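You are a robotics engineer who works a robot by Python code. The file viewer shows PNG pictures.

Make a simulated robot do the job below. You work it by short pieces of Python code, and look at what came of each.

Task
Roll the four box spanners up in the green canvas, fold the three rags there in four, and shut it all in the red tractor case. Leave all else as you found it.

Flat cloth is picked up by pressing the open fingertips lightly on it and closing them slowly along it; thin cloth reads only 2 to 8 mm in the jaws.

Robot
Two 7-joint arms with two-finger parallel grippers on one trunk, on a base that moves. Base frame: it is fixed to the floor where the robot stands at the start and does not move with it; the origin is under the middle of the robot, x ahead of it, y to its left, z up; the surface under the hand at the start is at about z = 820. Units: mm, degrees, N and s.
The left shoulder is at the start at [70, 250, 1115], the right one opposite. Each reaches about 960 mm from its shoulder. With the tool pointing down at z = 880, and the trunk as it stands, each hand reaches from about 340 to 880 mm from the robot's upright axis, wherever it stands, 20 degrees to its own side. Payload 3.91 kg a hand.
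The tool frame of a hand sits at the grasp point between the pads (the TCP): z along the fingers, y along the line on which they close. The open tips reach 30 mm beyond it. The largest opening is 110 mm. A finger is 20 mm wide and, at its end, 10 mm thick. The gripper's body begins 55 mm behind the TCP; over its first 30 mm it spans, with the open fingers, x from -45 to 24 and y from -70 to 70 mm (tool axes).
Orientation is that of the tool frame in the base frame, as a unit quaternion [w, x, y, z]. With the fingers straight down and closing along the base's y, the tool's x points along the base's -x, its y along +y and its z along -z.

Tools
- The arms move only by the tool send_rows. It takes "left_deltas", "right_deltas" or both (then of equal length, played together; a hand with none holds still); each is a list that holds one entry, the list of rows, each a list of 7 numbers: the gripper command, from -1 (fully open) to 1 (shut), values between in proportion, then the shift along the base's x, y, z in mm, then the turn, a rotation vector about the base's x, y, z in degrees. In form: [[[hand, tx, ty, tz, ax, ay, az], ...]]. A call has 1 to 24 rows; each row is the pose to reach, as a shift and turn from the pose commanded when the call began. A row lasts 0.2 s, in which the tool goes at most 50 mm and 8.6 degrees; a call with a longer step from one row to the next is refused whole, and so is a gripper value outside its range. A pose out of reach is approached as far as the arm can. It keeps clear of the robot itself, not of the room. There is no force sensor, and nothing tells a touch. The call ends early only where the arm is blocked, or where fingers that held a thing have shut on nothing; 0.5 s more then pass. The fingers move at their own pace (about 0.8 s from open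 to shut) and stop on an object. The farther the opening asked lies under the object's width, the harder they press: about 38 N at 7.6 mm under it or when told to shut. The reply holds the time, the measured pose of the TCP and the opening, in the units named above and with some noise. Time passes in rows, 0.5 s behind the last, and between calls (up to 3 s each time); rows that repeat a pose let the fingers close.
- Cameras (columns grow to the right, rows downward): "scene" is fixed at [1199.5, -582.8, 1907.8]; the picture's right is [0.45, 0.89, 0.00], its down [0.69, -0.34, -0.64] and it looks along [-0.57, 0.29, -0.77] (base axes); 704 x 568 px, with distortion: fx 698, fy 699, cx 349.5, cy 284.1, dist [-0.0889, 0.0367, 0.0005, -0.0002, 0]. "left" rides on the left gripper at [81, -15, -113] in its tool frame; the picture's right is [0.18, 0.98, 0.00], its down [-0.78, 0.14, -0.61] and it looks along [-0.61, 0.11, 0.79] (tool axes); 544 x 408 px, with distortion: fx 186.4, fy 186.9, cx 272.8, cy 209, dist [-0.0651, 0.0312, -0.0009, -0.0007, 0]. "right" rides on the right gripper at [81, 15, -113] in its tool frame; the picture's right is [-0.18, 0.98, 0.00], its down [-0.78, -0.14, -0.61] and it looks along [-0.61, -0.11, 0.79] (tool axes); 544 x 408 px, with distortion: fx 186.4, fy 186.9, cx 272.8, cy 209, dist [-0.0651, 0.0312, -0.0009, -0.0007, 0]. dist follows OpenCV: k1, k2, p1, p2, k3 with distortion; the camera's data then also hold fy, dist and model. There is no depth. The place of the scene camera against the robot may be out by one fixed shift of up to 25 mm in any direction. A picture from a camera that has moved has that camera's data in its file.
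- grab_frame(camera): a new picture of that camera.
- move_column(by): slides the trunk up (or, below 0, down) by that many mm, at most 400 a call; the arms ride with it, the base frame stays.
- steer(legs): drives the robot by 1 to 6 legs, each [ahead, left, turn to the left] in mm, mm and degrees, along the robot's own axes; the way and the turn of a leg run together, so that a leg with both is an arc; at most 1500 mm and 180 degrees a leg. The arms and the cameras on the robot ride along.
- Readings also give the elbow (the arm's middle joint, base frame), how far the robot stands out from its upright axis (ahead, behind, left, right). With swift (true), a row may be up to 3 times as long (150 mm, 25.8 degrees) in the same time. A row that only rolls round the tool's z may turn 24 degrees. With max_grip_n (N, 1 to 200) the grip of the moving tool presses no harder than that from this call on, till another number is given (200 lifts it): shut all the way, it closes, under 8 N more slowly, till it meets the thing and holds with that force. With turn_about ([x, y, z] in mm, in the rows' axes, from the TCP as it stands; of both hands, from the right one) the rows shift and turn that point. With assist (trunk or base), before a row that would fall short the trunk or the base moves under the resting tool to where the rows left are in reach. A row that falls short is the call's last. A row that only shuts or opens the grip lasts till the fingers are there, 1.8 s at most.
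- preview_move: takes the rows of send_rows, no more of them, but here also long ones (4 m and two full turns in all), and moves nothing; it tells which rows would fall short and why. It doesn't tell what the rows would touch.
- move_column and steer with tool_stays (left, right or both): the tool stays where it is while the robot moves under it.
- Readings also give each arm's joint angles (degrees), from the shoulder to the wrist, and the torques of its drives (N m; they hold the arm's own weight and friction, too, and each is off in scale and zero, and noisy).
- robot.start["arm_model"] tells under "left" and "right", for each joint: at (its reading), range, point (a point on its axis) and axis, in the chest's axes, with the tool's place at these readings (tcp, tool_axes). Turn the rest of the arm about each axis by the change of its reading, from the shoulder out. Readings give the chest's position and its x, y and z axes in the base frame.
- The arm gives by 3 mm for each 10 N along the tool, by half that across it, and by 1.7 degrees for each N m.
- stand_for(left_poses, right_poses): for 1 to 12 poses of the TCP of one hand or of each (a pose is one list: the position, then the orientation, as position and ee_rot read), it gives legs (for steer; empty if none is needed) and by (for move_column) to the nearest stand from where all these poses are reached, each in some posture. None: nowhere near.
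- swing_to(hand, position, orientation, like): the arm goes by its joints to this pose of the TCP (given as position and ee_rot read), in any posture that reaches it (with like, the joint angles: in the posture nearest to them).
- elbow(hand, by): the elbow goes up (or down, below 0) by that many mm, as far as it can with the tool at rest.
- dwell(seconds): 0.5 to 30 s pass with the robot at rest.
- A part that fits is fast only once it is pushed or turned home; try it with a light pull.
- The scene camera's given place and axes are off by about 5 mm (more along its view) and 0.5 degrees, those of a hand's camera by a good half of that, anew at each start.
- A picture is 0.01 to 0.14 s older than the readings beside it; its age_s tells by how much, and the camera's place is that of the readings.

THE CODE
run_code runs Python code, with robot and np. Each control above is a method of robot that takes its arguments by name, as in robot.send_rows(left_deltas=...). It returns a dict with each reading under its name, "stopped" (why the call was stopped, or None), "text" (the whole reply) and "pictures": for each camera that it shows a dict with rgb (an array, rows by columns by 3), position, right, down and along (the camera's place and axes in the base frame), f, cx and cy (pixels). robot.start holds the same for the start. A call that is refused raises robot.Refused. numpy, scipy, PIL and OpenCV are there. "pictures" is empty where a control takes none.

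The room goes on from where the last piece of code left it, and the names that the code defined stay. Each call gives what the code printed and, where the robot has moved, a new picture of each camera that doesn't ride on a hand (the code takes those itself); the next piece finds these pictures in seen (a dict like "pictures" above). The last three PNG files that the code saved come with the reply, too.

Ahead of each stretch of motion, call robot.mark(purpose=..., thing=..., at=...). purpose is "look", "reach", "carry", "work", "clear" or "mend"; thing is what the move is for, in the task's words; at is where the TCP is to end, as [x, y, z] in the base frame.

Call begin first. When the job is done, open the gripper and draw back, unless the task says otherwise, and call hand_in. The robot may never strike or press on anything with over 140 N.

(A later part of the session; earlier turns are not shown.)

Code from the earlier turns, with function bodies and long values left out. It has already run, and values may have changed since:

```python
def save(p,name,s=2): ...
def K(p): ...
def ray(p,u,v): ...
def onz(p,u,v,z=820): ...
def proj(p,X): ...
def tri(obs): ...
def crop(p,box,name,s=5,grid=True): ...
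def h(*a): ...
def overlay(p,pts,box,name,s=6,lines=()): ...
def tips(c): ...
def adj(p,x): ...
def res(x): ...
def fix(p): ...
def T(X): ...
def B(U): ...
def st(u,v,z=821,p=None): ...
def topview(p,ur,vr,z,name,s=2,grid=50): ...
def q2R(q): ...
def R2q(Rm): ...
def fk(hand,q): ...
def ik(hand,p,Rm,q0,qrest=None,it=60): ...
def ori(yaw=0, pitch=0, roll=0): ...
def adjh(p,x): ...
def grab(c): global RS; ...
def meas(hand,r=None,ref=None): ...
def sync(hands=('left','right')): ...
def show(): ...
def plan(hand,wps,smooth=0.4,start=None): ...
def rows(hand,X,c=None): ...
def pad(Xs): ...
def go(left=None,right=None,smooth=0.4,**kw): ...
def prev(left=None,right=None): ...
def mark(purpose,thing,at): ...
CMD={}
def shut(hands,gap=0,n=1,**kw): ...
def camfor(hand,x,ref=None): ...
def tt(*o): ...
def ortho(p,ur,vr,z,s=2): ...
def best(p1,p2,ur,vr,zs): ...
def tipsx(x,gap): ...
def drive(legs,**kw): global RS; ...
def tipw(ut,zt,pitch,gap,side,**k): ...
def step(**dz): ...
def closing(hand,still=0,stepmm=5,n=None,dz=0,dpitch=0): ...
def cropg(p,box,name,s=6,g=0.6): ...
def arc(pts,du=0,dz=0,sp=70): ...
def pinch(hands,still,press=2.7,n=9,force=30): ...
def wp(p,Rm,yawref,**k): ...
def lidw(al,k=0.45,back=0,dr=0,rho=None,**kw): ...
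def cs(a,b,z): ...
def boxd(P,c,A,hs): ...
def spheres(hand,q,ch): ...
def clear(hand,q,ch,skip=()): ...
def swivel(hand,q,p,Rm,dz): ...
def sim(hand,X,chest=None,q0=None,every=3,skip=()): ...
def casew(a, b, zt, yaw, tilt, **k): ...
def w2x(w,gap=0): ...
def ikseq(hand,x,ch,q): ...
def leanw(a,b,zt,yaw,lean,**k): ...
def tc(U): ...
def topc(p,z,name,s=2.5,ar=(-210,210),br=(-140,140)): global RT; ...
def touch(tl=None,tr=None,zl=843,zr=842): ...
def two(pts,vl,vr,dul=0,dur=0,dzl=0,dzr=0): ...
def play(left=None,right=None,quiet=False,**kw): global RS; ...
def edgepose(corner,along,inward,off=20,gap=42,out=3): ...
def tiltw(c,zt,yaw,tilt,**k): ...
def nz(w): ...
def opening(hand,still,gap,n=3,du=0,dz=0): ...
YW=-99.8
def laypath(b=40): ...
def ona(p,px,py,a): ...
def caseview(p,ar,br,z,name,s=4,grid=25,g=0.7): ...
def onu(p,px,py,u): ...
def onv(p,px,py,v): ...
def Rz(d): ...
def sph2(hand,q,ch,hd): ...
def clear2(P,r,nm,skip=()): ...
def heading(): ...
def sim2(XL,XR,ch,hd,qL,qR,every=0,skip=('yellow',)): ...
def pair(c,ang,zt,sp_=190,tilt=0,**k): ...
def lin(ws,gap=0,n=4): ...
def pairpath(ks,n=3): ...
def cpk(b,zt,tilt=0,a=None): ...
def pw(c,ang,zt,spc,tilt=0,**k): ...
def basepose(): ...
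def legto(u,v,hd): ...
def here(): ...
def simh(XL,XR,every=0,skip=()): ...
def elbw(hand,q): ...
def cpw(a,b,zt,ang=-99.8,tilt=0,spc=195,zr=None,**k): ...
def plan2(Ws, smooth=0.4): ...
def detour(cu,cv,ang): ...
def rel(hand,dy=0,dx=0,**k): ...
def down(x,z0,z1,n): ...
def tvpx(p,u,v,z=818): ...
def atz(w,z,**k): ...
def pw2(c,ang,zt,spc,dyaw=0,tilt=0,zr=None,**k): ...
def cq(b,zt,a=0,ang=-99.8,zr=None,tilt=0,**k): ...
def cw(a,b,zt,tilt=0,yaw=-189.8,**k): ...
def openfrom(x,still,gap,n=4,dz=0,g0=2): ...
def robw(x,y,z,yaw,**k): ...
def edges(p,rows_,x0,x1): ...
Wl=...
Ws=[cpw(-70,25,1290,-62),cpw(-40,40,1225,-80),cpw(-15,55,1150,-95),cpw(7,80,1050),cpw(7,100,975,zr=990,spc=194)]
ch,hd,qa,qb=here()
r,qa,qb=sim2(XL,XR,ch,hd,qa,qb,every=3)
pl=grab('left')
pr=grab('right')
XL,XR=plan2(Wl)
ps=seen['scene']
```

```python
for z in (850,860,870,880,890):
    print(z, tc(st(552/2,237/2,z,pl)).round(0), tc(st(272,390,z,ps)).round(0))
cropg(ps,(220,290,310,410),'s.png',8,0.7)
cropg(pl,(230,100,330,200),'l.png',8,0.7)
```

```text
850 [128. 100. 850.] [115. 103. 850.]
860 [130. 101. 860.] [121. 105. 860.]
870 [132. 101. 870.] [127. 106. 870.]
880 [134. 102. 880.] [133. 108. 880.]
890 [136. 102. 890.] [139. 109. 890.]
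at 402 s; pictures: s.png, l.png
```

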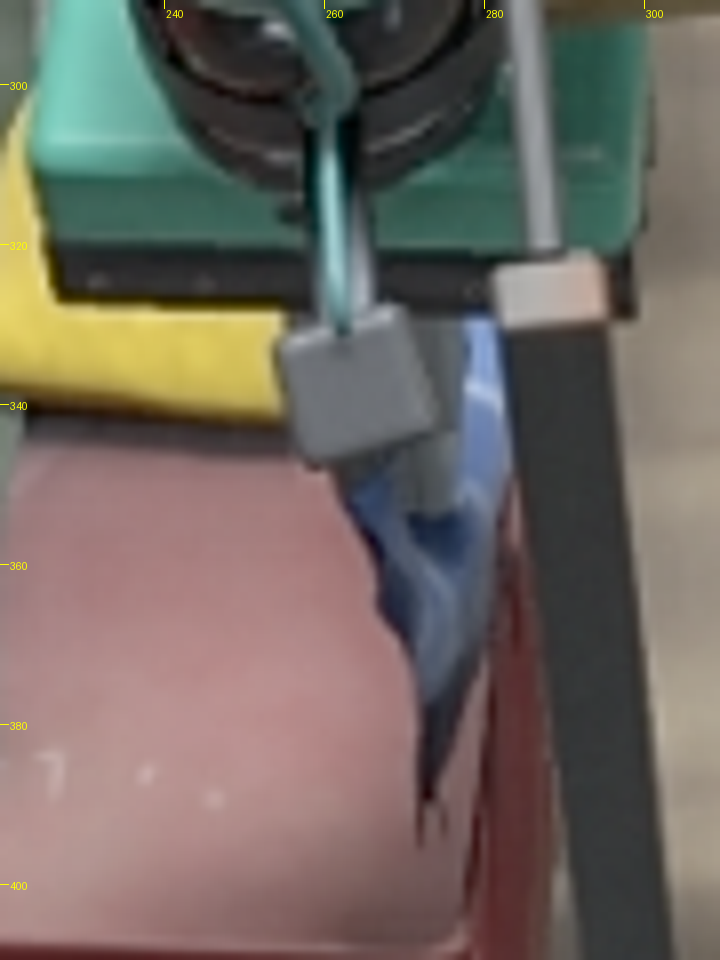

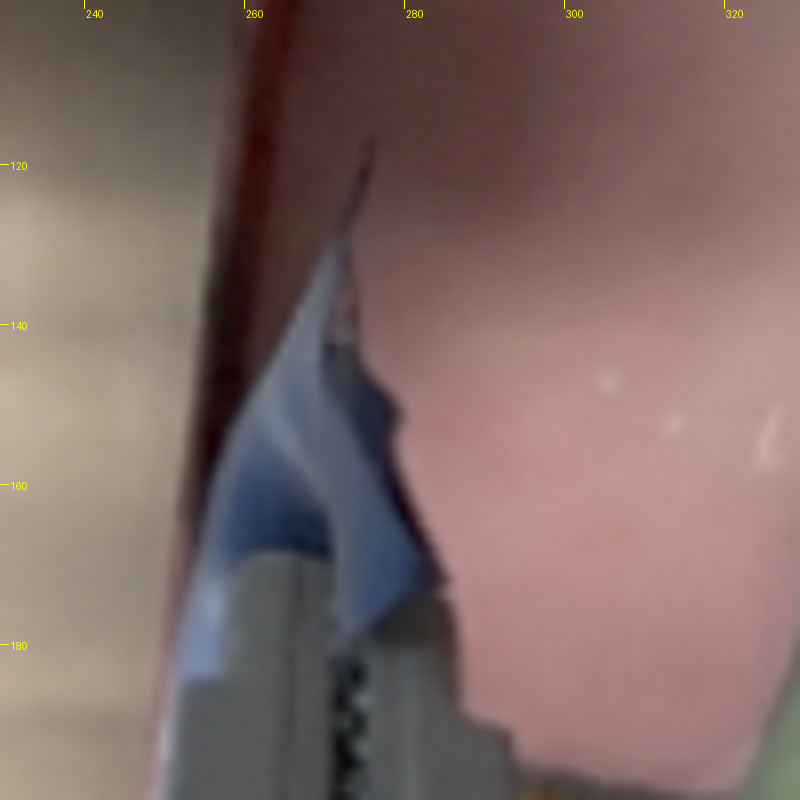

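```python
Wl=[cpw(7,100,936,zr=964,spc=193),cpw(7,88,915,zr=946,spc=193),cpw(7,45,878,zr=910,spc=192),cpw(7,-10,842,zr=876,spc=192)]
for w in Wl:
    for x in w: x['sp']=130
XL,XR=plan2(Wl)
ch,hd,qa,qb=here(); r,qa,qb=sim2(XL,XR,ch,hd,qa,qb); print(r)
if r['left'][0][0]>15 and r['right'][0][0]>15:
    play(XL,XR)
    pl=grab('left'); pr=grab('right'); save(pl,'l.png'); save(pr,'r.png')
```

```text
{'left': [(30, 'wallF', 'cam', 8), 0, 35], 'right': [(24, 'lid', 'fore', 8), 0, 24], 'self': (29, 'wrist', 'cam', 9)}
10 rows
left meas [ 641.4 -325.1  870.8 -189.9    0.3   -0.     2. ] cmd [ 641.8 -326.4  872.  -189.8    0.     0.     0. ] 
   q [68.1, 13.3, -99.1, 49.9, 82.1, -65.5, -105.4] elbow [ 587.1   10.8 1220.1] tq [25.75, 3.73, 6.92, -2.09, -0.78, 0.06, -0.01]
right meas [ 453.8 -291.2  905.7 -189.9   -0.1   -0.2    2. ] cmd [ 452.6 -293.7  906.  -189.8    0.     0.     0. ] 
   q [81.0, 7.9, -120.2, 82.2, -96.4, 57.8, 44.2] elbow [ 179.1 -444.1 1296.9] tq [24.43, 0.22, 7.61, 1.25, 0.4, 0.46, 0.0]
t 404.4 chest [  56.    80.9 1369.2] base [76.9, 64.7, -63.1]
at 405 s; pictures: scene, l.png, r.png
```

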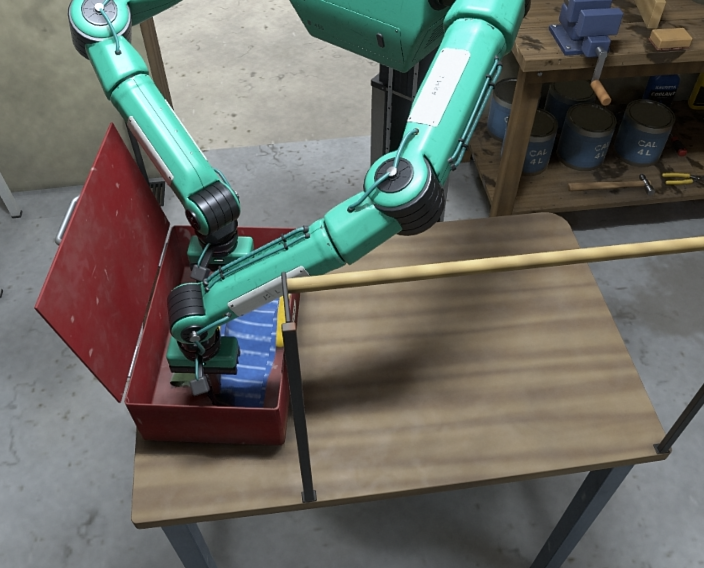

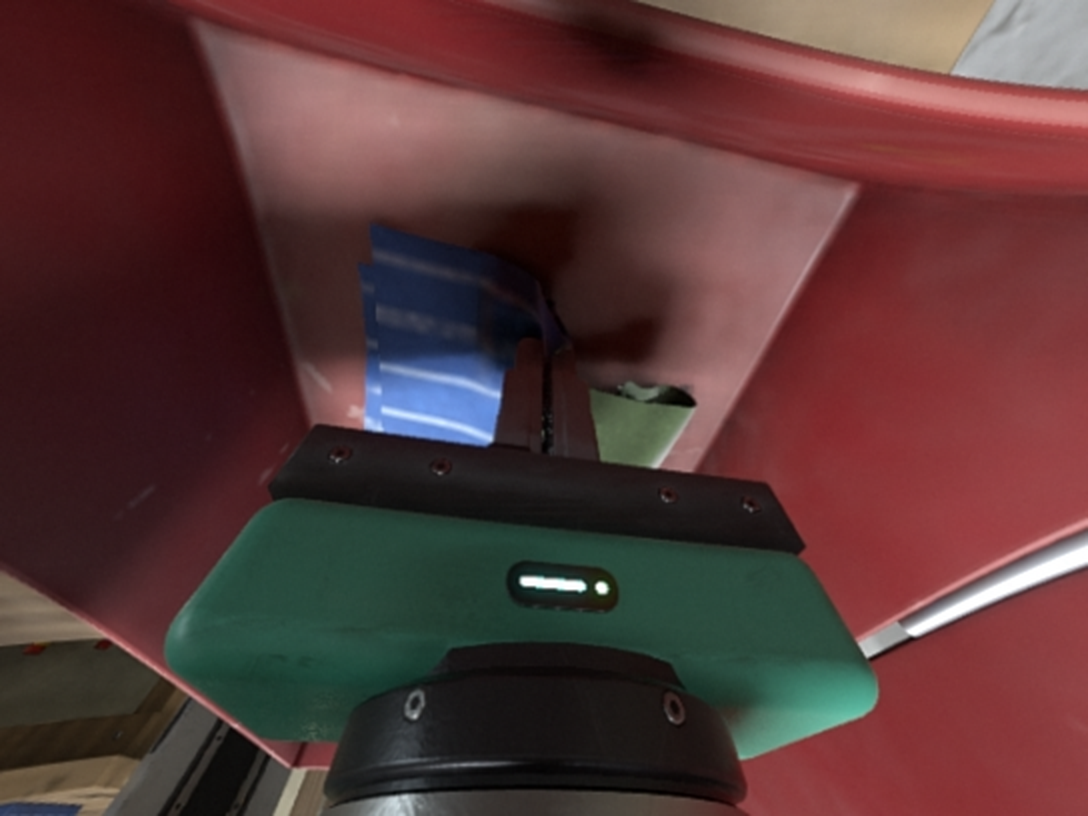

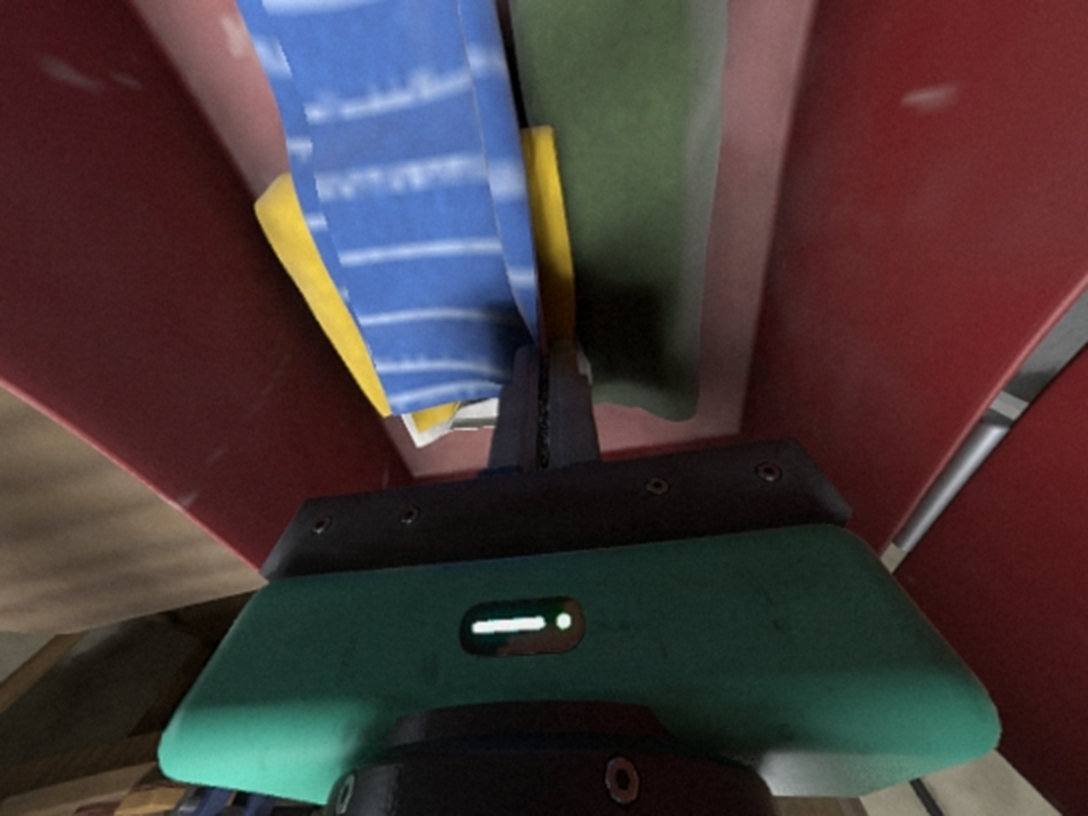

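```python
oL=openfrom(CMD['left'],-1,28,dz=4); oR=openfrom(CMD['right'],-1,28,dz=4)
print(tc(oL[-1][:3]),tc(oR[-1][:3]))
XL=np.vstack([oL,plan('left',[cw(104,-20,885,gap=30),cw(108,5,905,yaw=-150,gap=38),casew(112,36,895,YW,2,gap=43)],start=oL[-1])])
XR=np.vstack([oR,plan('right',[cw(-90,-15,930,gap=30),cw(-130,20,1030,gap=30),cw(-270,75,1170,yaw=-170,gap=30)],start=oR[-1])])
print(len(XL),len(XR))
ch,hd,qa,qb=here(); r,qa,qb=sim2(XL,XR,ch,hd,qa,qb,every=2); print(r)
```

```text
[103. -23. 876.] [-89. -23. 910.]
19 15
0  l [  68.   12.  -99.   47.   82.  -66. -106.] e0 (31, 'wallF', 'cam') r [  81.    9. -120.   81.  -95.   58.   42.] e0 (23, 'lid', 'fore') 29
2  l [  68.   11.  -99.   46.   83.  -66. -107.] e0 (33, 'wallF', 'cam') r [  81.    9. -120.   81.  -95.   58.   41.] e0 (20, 'lid', 'fore') 29
4  l [  69.   11.  -99.   47.   83.  -67. -106.] e0 (40, 'wallR', 'body') r [  82.   10. -120.   83.  -95.   58.   42.] e0 (21, 'lid', 'fore') 29
6  l [ 71.  15. -98.  54.  83. -69. -95.] e0 (54, 'lid', 'body') r [  89.   12. -117.   92.  -92.   63.   47.] e0 (61, 'lid', 'fore') 38
8  l [ 72.  17. -98.  57.  82. -70. -78.] e0 (60, 'wallF', 'body') r [  96.   14. -114.  104.  -90.   67.   52.] e0 (119, 'lid', 'fore') 83
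10  l [ 72.  19. -97.  59.  82. -71. -62.] e0 (58, 'wallF', 'body') r [ 102.   18. -111.  117.  -87.   70.   53.] e0 (167, 'lid', 'body') 144
12  l [ 72.  20. -97.  60.  82. -71. -47.] e0 (52, 'wallF', 'body') r [ 108.   20. -106.  128.  -82.   72.   52.] e0 (211, 'lid', 'body') 208
14  l [ 71.  21. -96.  61.  82. -71. -32.] e0 (47, 'wallF', 'body') r [ 109.   20. -104.  130.  -80.   73.   51.] e0 (225, 'lid', 'body') 231
16  l [ 70.  22. -95.  62.  81. -71. -18.] e0 (44, 'wallF', 'body') r [ 109.   20. -104.  130.  -80.   73.   51.] e0 (225, 'lid', 'body') 234
18  l [ 70.  23. -95.  62.  81. -71. -14.] e0 (44, 'wallF', 'body') r [ 109.   20. -104.  130.  -80.   73.   51.] e0 (225, 'lid', 'body') 235
{'left': [(31, 'wallF', 'cam', 0), 0, 33], 'right': [(18, 'lid', 'fore', 3), 0, 14], 'self': (29, 'wrist', 'cam', 3)}
at 405 s; pictures: none, as the robot has not moved
```

```python
oR=openfrom(CMD['right'],-1,24,dz=4)
XR=np.vstack([oR,plan('right',[cw(-90,-12,930,gap=28),cw(-130,20,1030,gap=30),cw(-270,75,1170,yaw=-170,gap=30)],start=oR[-1])])
mark('clear','blue rag',cs(112,36,925))
play(XL,XR)
pl=grab('left'); save(pl,'l.png'); ps=grab('scene'); caseview(pl,(-200,200),(-130,130),825,'cv.png')
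```

```text
19 rows
left meas [ 659.5 -282.8  925.6 -100.1    1.9    0.1   41. ] cmd [ 659.5 -282.8  925.   -99.8    2.     0.3   43. ] 
   q [71.2, 23.3, -96.2, 63.6, 81.8, -70.4, -13.1] elbow [ 627.    65.5 1246.9] tq [24.72, 2.88, 8.81, -0.18, 0.13, -0.23, 0.01]
right meas [ 289.4 -177.7 1200.9 -169.9   -0.1   -0.2   29.9] cmd [ 288.7 -179.1 1200.  -170.     0.     0.    30. ] 
   q [110.6, 19.4, -104.1, 130.3, -79.6, 72.6, 52.3] elbow [ 102.5 -477.3 1501. ] tq [19.64, 1.09, 7.96, -1.76, -0.12, -0.19, 0.01]
t 409.2 chest [  55.5   81.1 1369.7] base [76.9, 64.7, -63.1]
at 409 s; pictures: scene, l.png, cv.png
```

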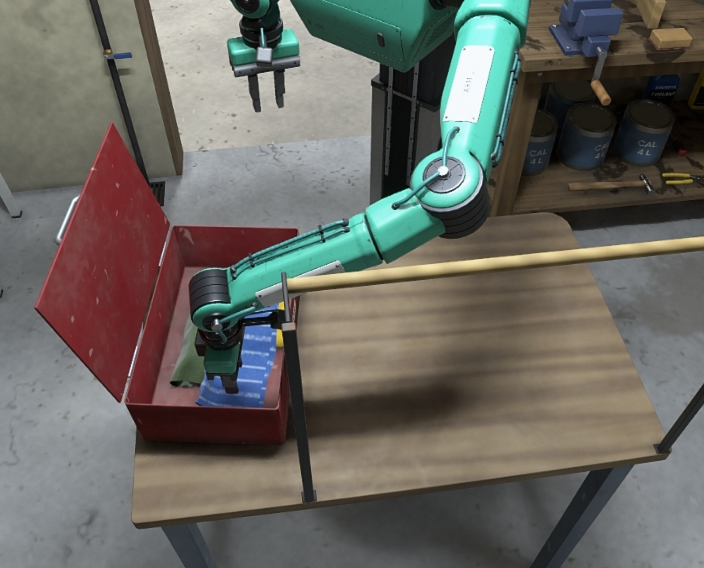

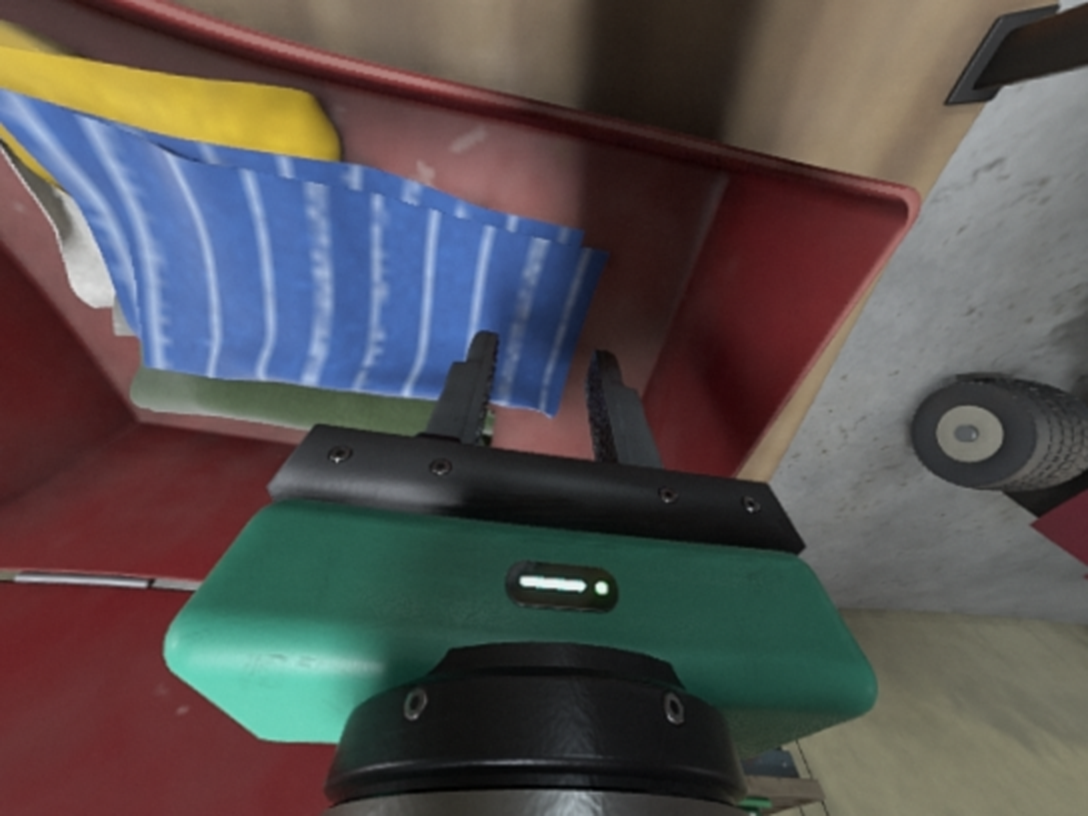

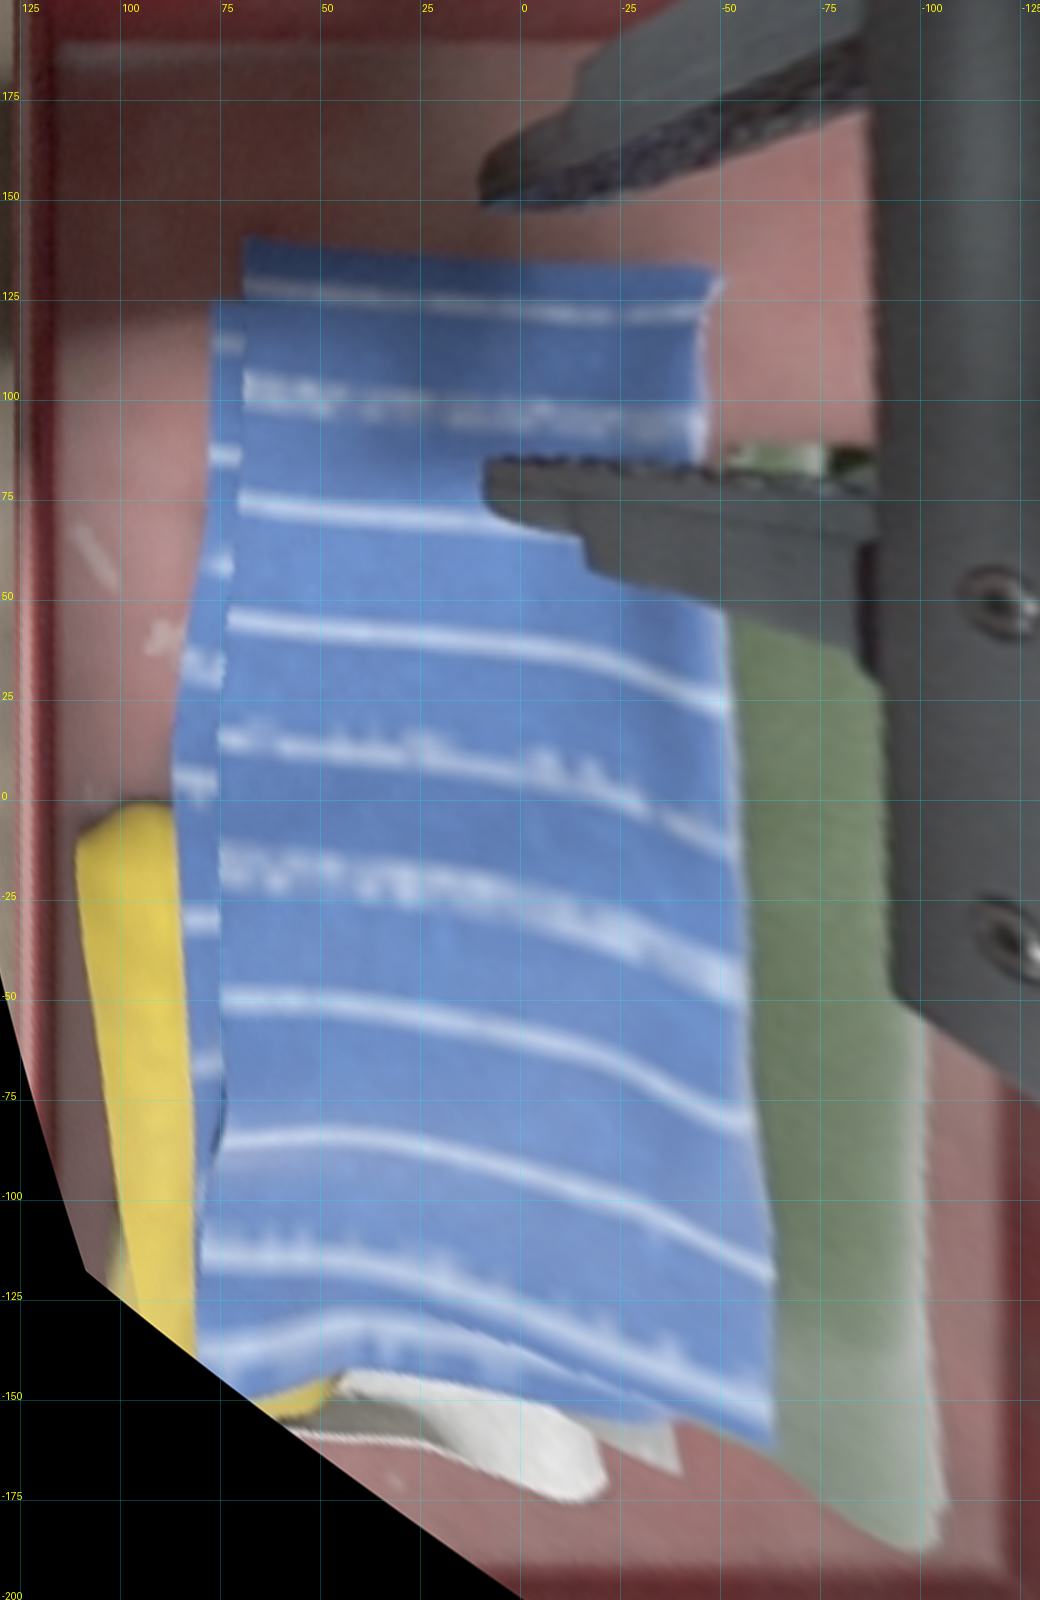

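```python
cropg(pl,(0,30,140,220),'l.png',6,0.9)
for px in [(25,88),(32,97),(50,135),(65,165),(72,184)]:
    print(px,[tc(st(*px,z,pl)).round(0).tolist() for z in (845,855,865)])
pr=grab('right'); save(pr,'r.png'); caseview(pr,(-200,200),(-130,130),855,'cv.png')
```

```text
(25, 88) [[-123.0, 56.0, 845.0], [-111.0, 59.0, 855.0], [-100.0, 63.0, 865.0]]
(32, 97) [[-122.0, 50.0, 845.0], [-111.0, 53.0, 855.0], [-99.0, 57.0, 865.0]]
(50, 135) [[-129.0, 15.0, 845.0], [-117.0, 20.0, 855.0], [-105.0, 25.0, 865.0]]
(65, 165) [[-133.0, -21.0, 845.0], [-121.0, -14.0, 855.0], [-109.0, -7.0, 865.0]]
(72, 184) [[-138.0, -48.0, 845.0], [-126.0, -40.0, 855.0], [-114.0, -32.0, 865.0]]
at 409 s; pictures: l.png, r.png, cv.png
```

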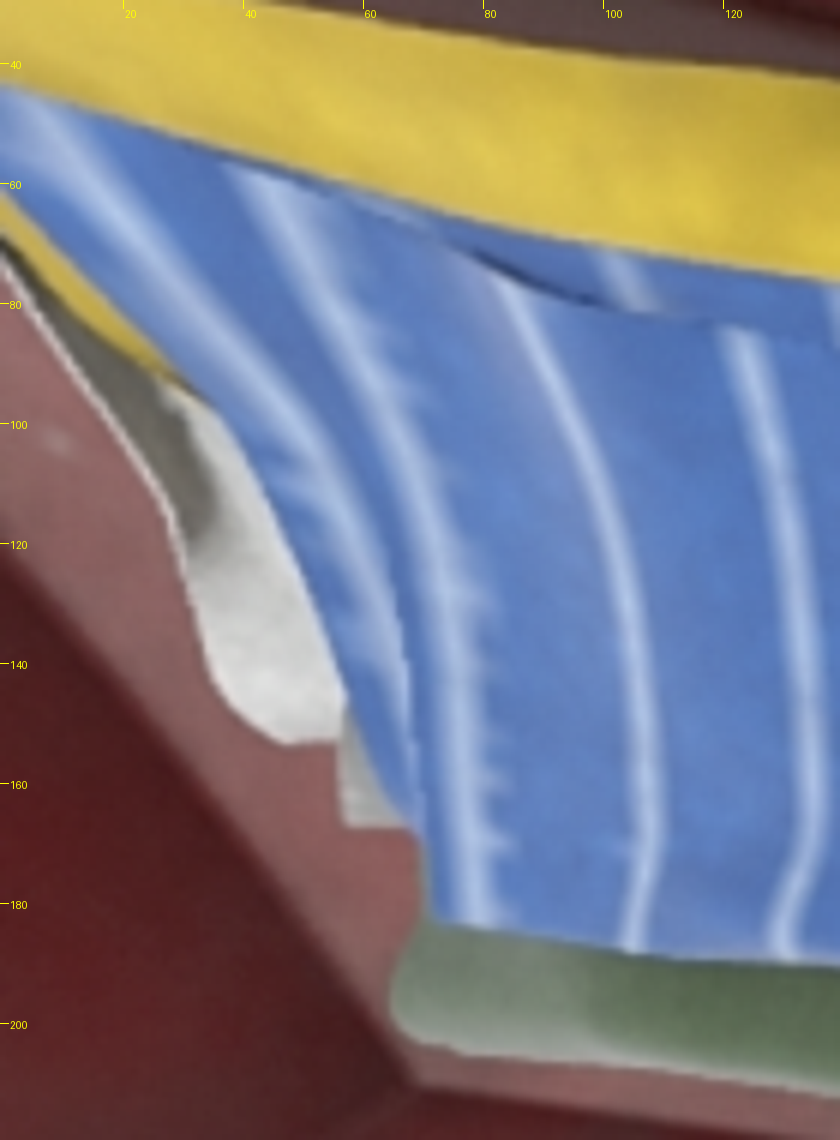

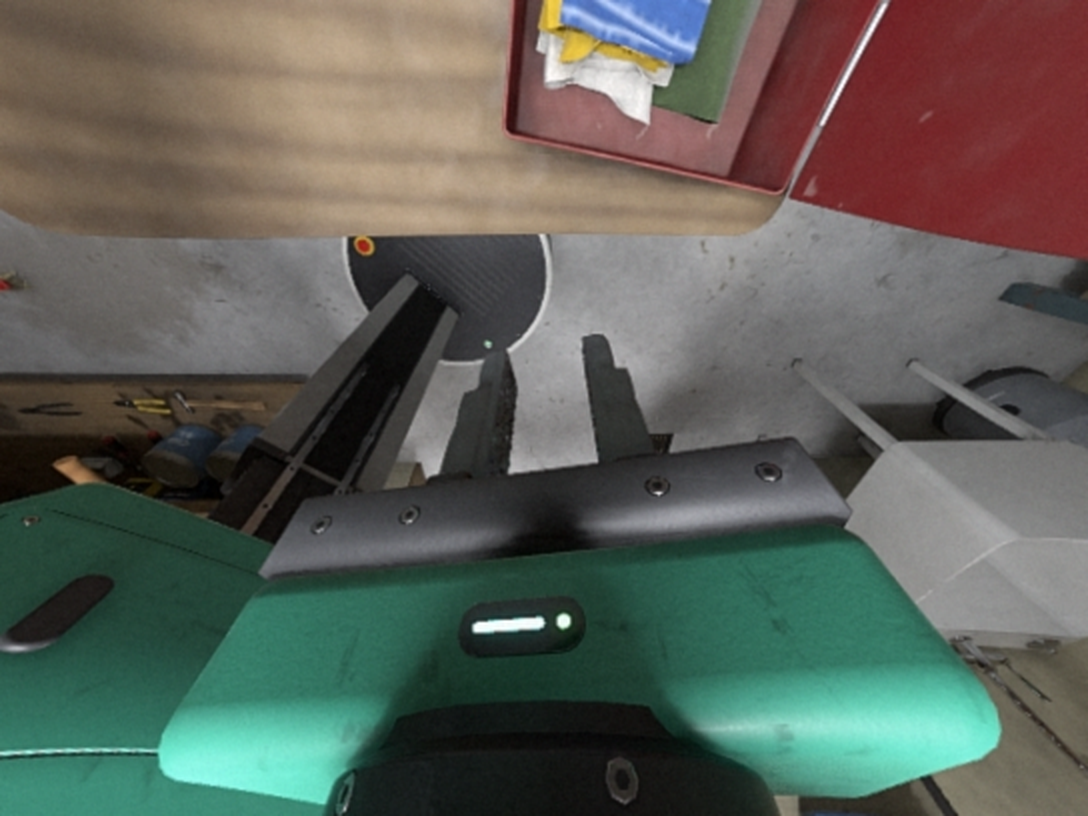

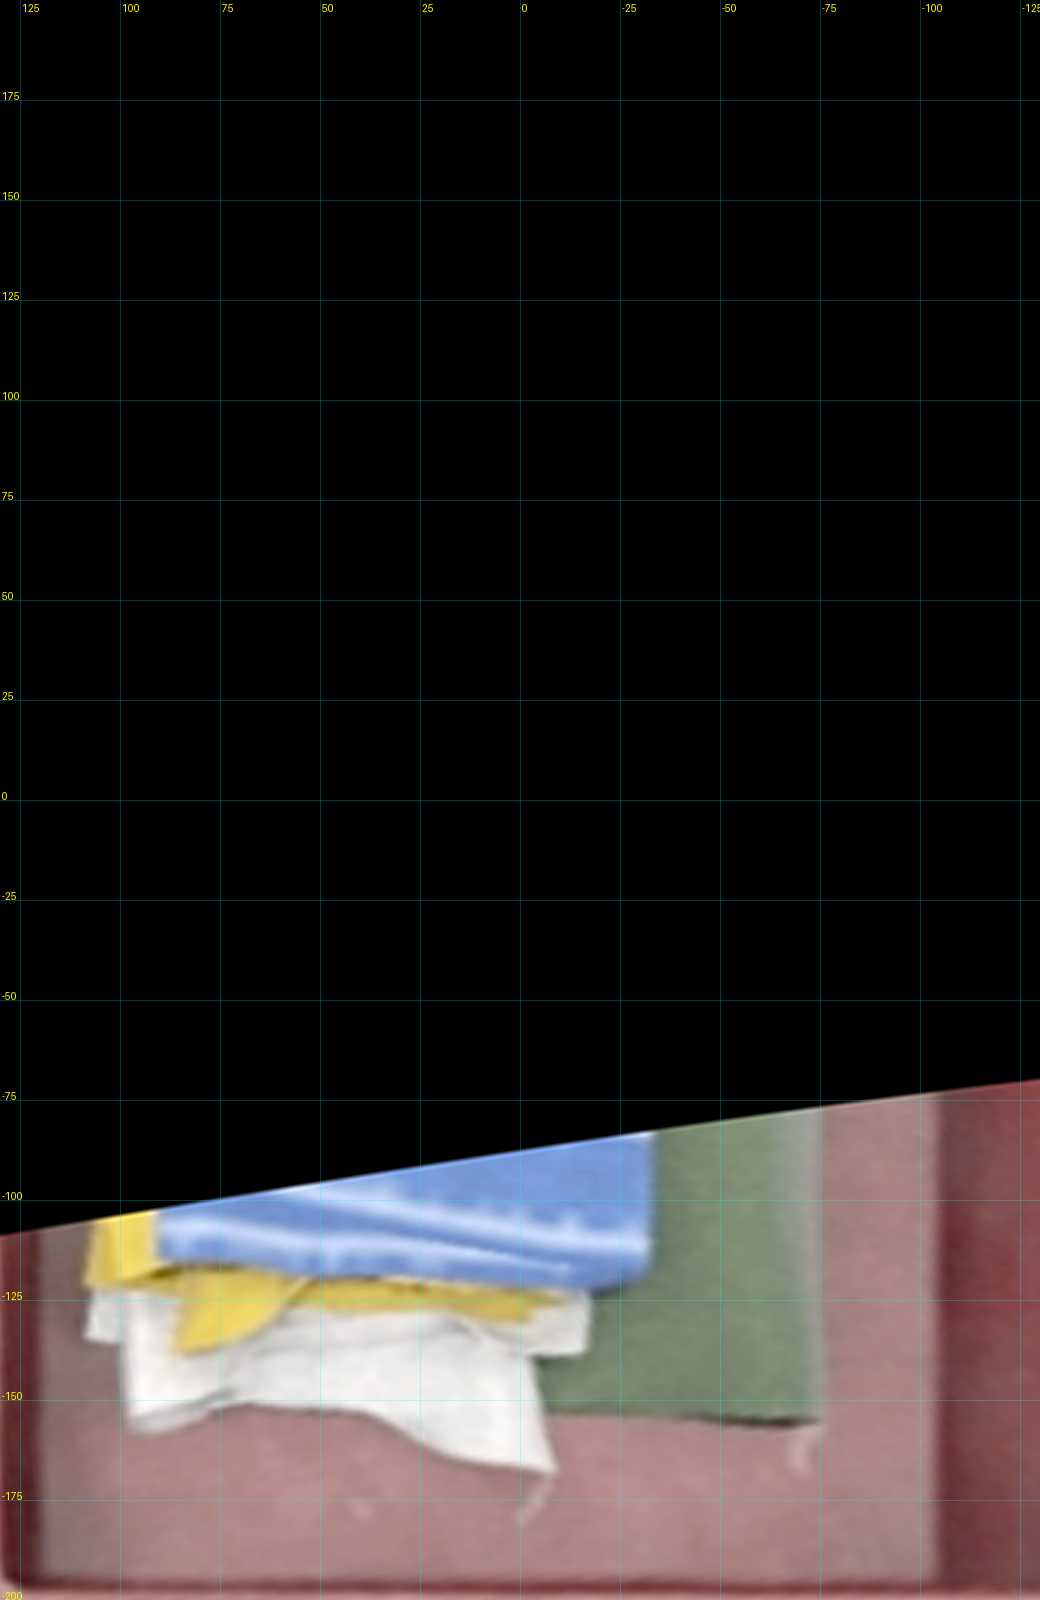

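```python
X=plan('left',[casew(116,17,850,YW,2,sp=150),casew(116,17,822,YW,2,sp=70),casew(116,17,819,YW,2,sp=20)],smooth=0.3)
ch,hd,qa,qb=here(); r,qa,qb=sim2(X,np.array([CMD['right']]*len(X)),ch,hd,qa,qb); print(r, len(X))
mark('reach','blue rag',X[-1])
play(X,None,max_grip_n=25)
pl=grab('left'); save(pl,'l0.png')
```

```text
{'left': [(12, 'wallL', 'cam', 5), 0, 37], 'right': [(225, 'lid', 'body', 0), 0, 14], 'self': (207, 'upper', 'cam', 5)} 6
6 rows
left meas [ 661.  -302.4  850.9  -99.9    2.1    0.4   41.1] cmd [ 660.2 -302.2  849.   -99.8    2.     0.3   43. ] 
   q [65.6, 14.8, -96.9, 46.9, 82.7, -65.2, -20.6] elbow [ 588.2   23.8 1206.1] tq [23.53, 2.02, 5.59, 0.57, 0.12, 0.08, 0.05]
right meas [ 288.9 -177.7 1201.1 -169.9   -0.2   -0.2   29.9] cmd [ 288.7 -179.1 1200.  -170.     0.     0.    30. ] 
   q [110.7, 19.5, -104.0, 130.3, -79.5, 72.7, 52.3] elbow [ 102.5 -477.3 1501. ] tq [19.06, 1.69, 7.77, -2.02, -0.2, -0.27, -0.01]
t 410.6 chest [  55.    81.  1369.2] base [76.9, 64.7, -63.1]
at 411 s; pictures: scene, l0.png
```

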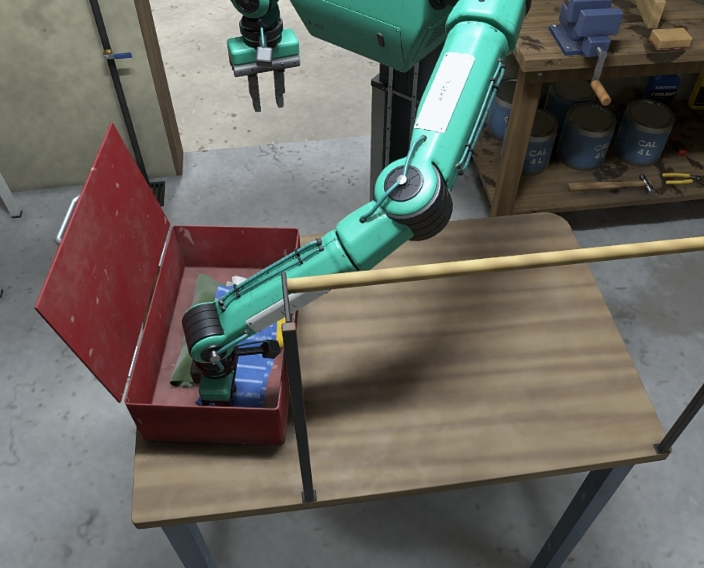

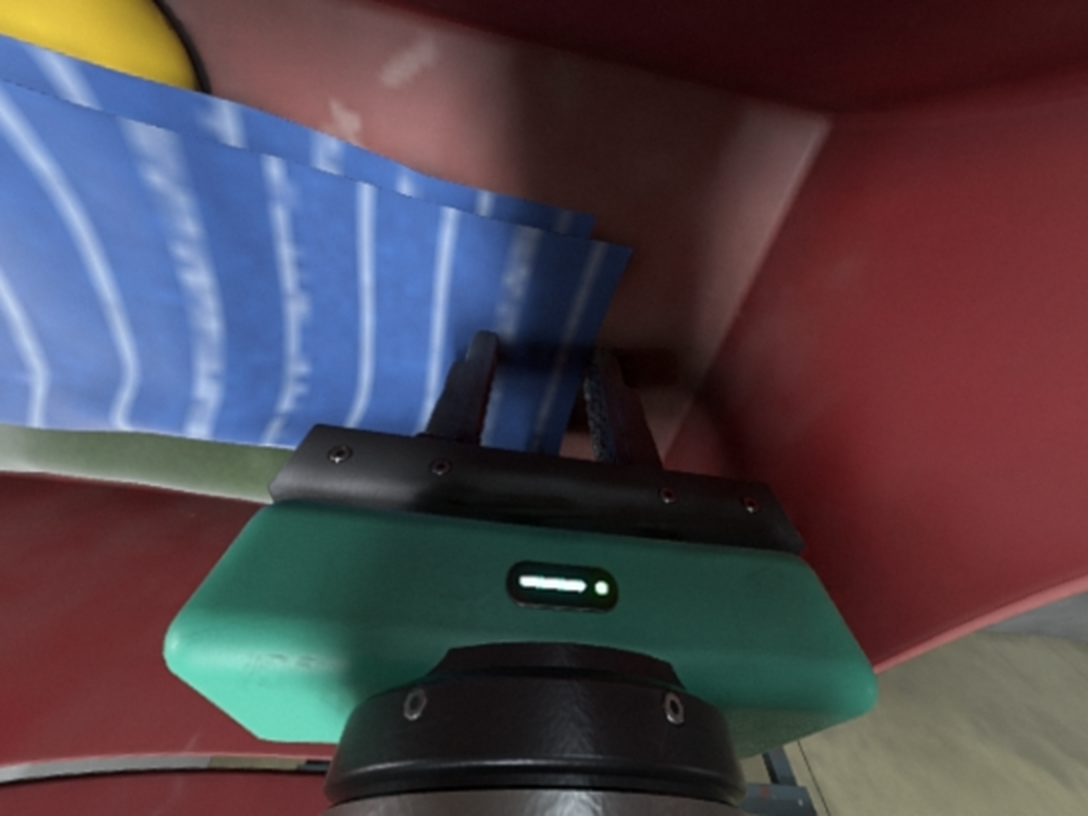

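```python
X=closing('left',-1,n=9); X=np.vstack([X,X[-1:]])
play(X,None,max_grip_n=25)
pl=grab('left'); save(pl,'l.png'); print(tc(CMD['left'][:3]))
```

```text
10 rows
left meas [ 643.2 -299.9  851.   -99.9    1.5    0.4    2.4] cmd [ 642.  -299.   849.   -99.8    2.     0.3    0. ] 
   q [65.6, 15.9, -97.5, 51.6, 80.8, -65.0, -16.4] elbow [ 592.1   30.5 1205.9] tq [20.73, 1.62, 5.71, 0.61, 0.39, -0.17, 0.12]
right meas [ 288.8 -177.5 1200.3 -169.9   -0.2   -0.2   29.9] cmd [ 288.7 -179.1 1200.  -170.     0.     0.    30. ] 
   q [110.6, 19.4, -104.1, 130.3, -79.6, 72.6, 52.3] elbow [ 102.7 -477.2 1500.1] tq [19.47, 1.46, 7.98, -1.78, -0.12, -0.21, 0.03]
t 413.5 chest [  55.    81.3 1369.1] base [76.9, 64.7, -63.1]
[ 98.5  17.  849. ]
at 414 s; pictures: scene, l.png
```

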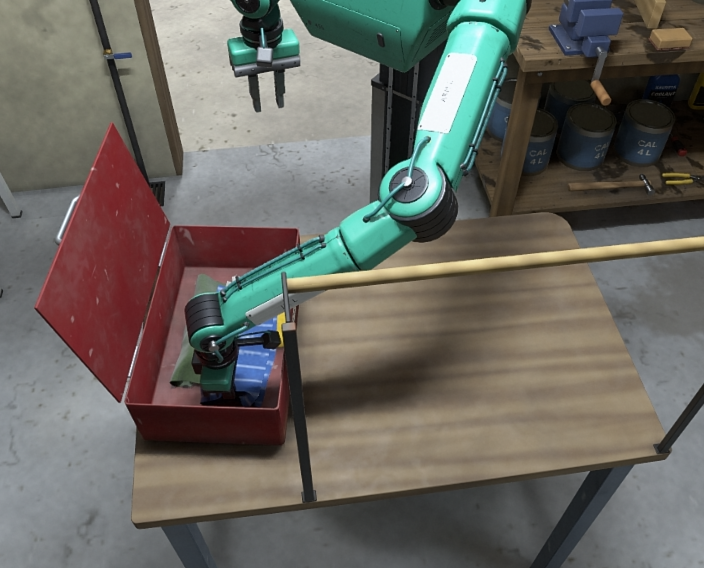

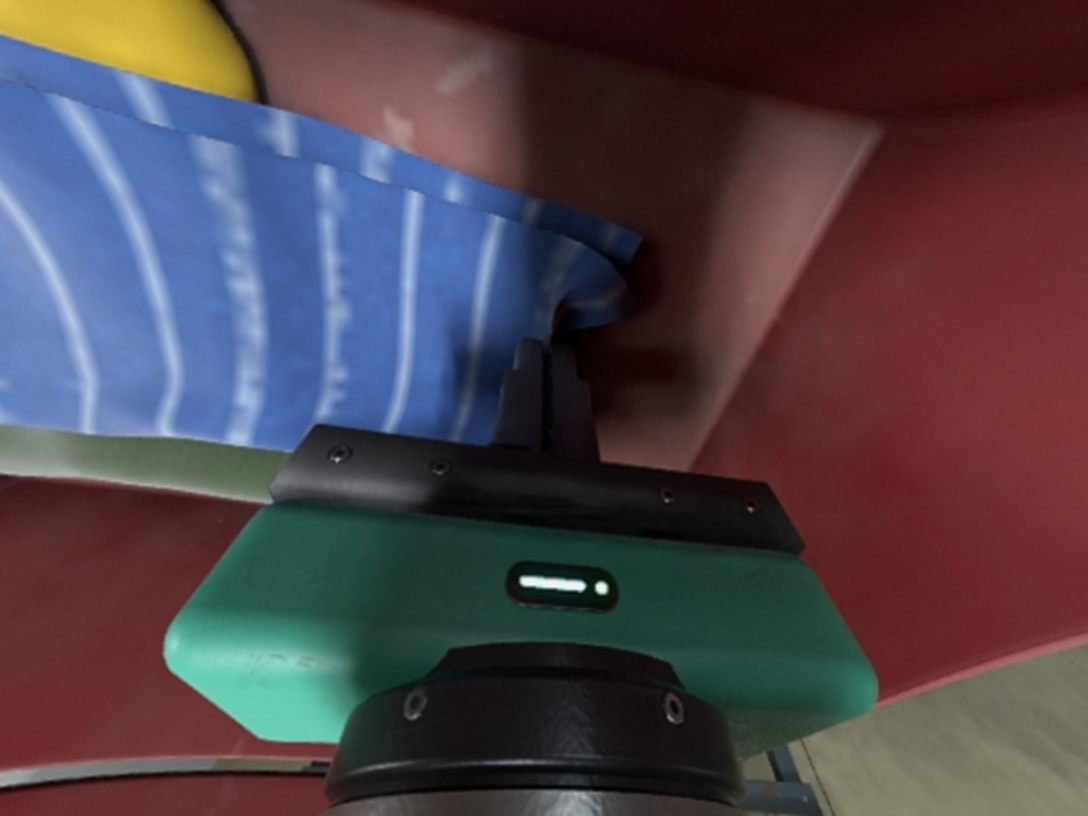

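```python
cropg(pl,(230,80,350,200),'l0.png',8,0.6)
mark('work','blue rag',cs(-75,28,907))
X=plan('left',[casew(90,17,835,YW,2,sp=70),casew(70,18,875,YW,0,sp=110),casew(25,21,907,YW,0,sp=110)],smooth=0.3)
play(X,None)
pl=grab('left'); save(pl,'l.png'); ps=grab('scene'); cropg(ps,(160,260,310,420),'s.png',6,0.8)
```

```text
8 rows
left meas [ 570.8 -282.5  937.7  -99.9    0.2   -0.     2.4] cmd [ 570.2 -282.6  937.   -99.8    0.     0.     0. ] 
   q [72.2, 23.5, -98.9, 78.7, 76.4, -71.4, 3.3] elbow [ 629.2   65.2 1253. ] tq [23.47, 2.38, 9.98, 0.5, 0.1, -0.2, 0.03]
right meas [ 289.2 -177.6 1200.2 -169.9   -0.2   -0.2   29.9] cmd [ 288.7 -179.1 1200.  -170.     0.     0.    30. ] 
   q [110.6, 19.4, -104.1, 130.3, -79.6, 72.6, 52.4] elbow [ 102.7 -477.2 1500.1] tq [19.49, 1.52, 8.05, -1.7, -0.11, -0.19, 0.06]
t 415.4 chest [  55.5   81.  1369.7] base [76.9, 64.7, -63.1]
at 416 s; pictures: scene, l0.png, l.png, s.png
```

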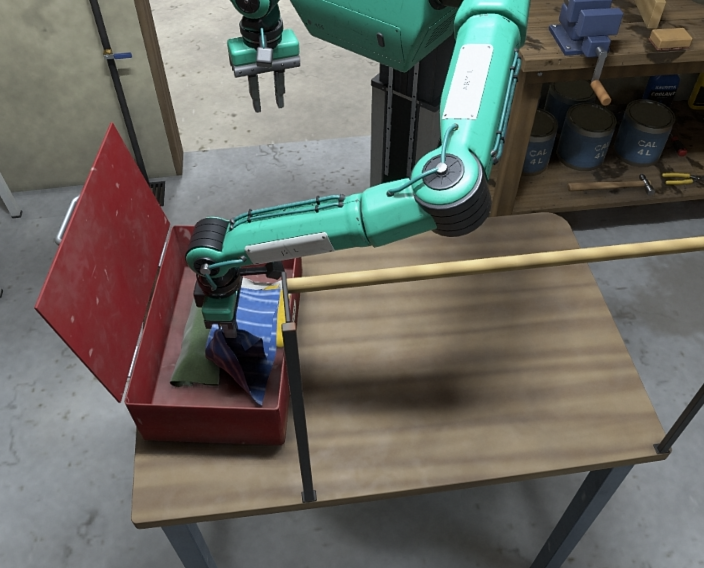

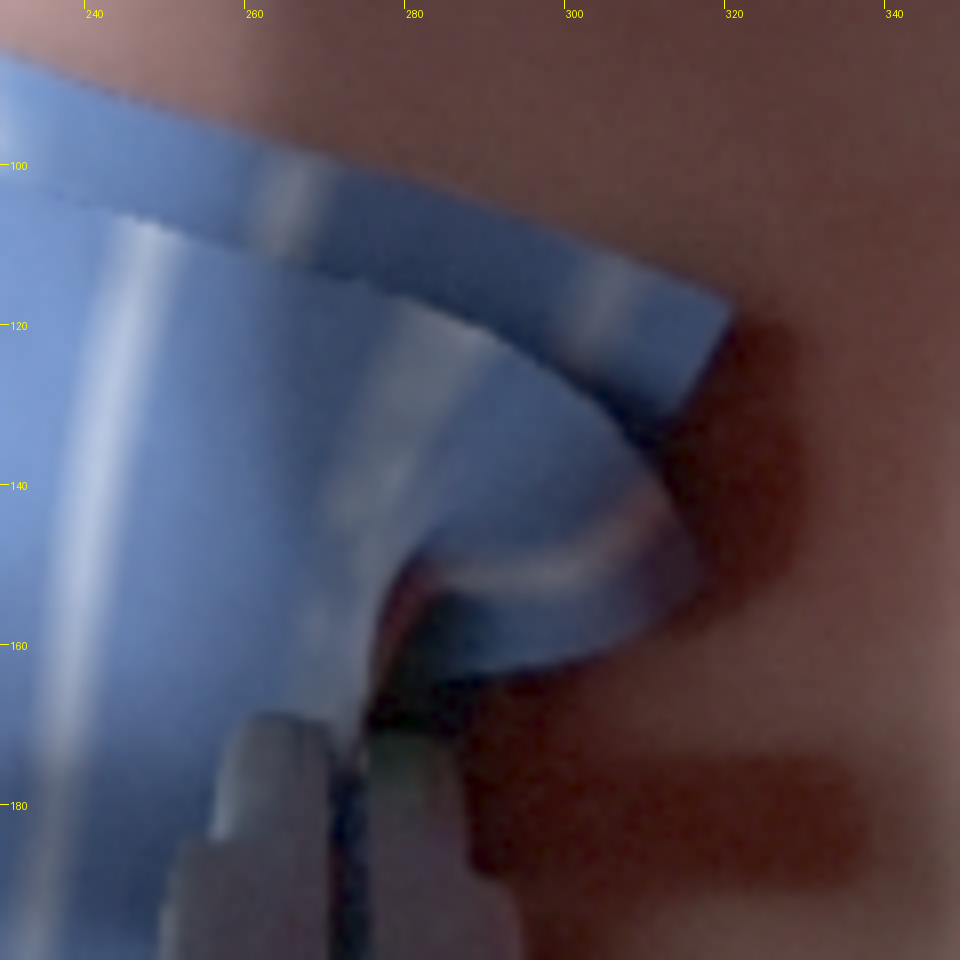

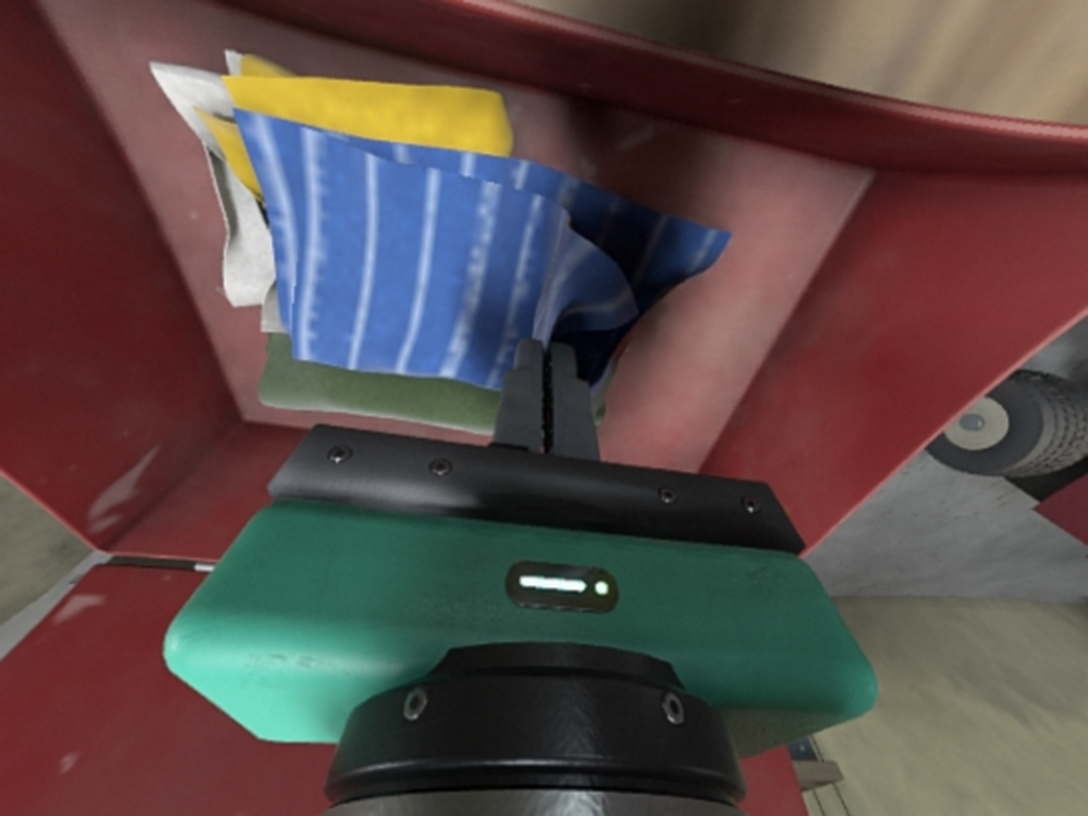

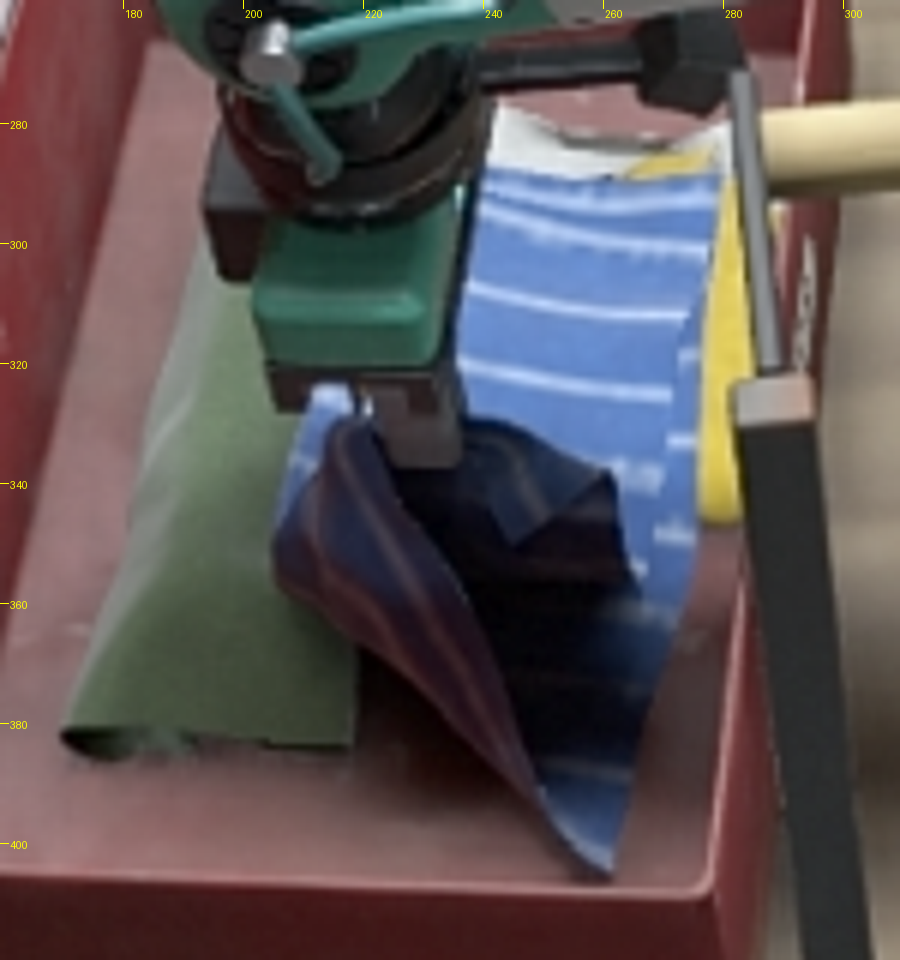

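```python
mark('mend','blue rag',cs(102,17,862))
X=plan('left',[casew(70,18,877,YW,0,sp=110),casew(92,17,838,YW,0,sp=90),casew(96,17,824,YW,0,sp=50)],smooth=0.3)
o=openfrom(X[-1],-1,40,n=4,dz=1)
X2=plan('left',[casew(108,17,840,YW,0,sp=60,gap=40)],smooth=0.2,start=o[-1])
play(np.vstack([X,o,X2]),None)
pl=grab('left'); save(pl,'l.png'); ps=grab('scene'); cropg(ps,(160,260,310,420),'s.png',6,0.8); caseview(pl,(0,200),(-80,130),824,'cv.png')
```

```text
15 rows
left meas [ 651.4 -301.3  869.8 -100.     0.2    0.1   39.6] cmd [ 651.3 -300.6  870.   -99.8    0.     0.    40. ] 
   q [67.8, 17.2, -98.8, 54.2, 80.8, -65.5, -14.7] elbow [ 601.8   33.6 1220. ] tq [24.92, 1.74, 7.61, -0.84, 0.15, -0.17, 0.01]
right meas [ 288.9 -177.6 1200.2 -169.9   -0.2   -0.2   29.9] cmd [ 288.7 -179.1 1200.  -170.     0.     0.    30. ] 
   q [110.7, 19.4, -104.0, 130.3, -79.5, 72.7, 52.4] elbow [ 102.7 -477.2 1500.1] tq [19.91, 1.76, 8.02, -1.88, -0.11, -0.18, 0.0]
t 418.8 chest [  55.4   80.9 1369. ] base [76.9, 64.7, -63.1]
at 419 s; pictures: scene, l.png, s.png, cv.png
```

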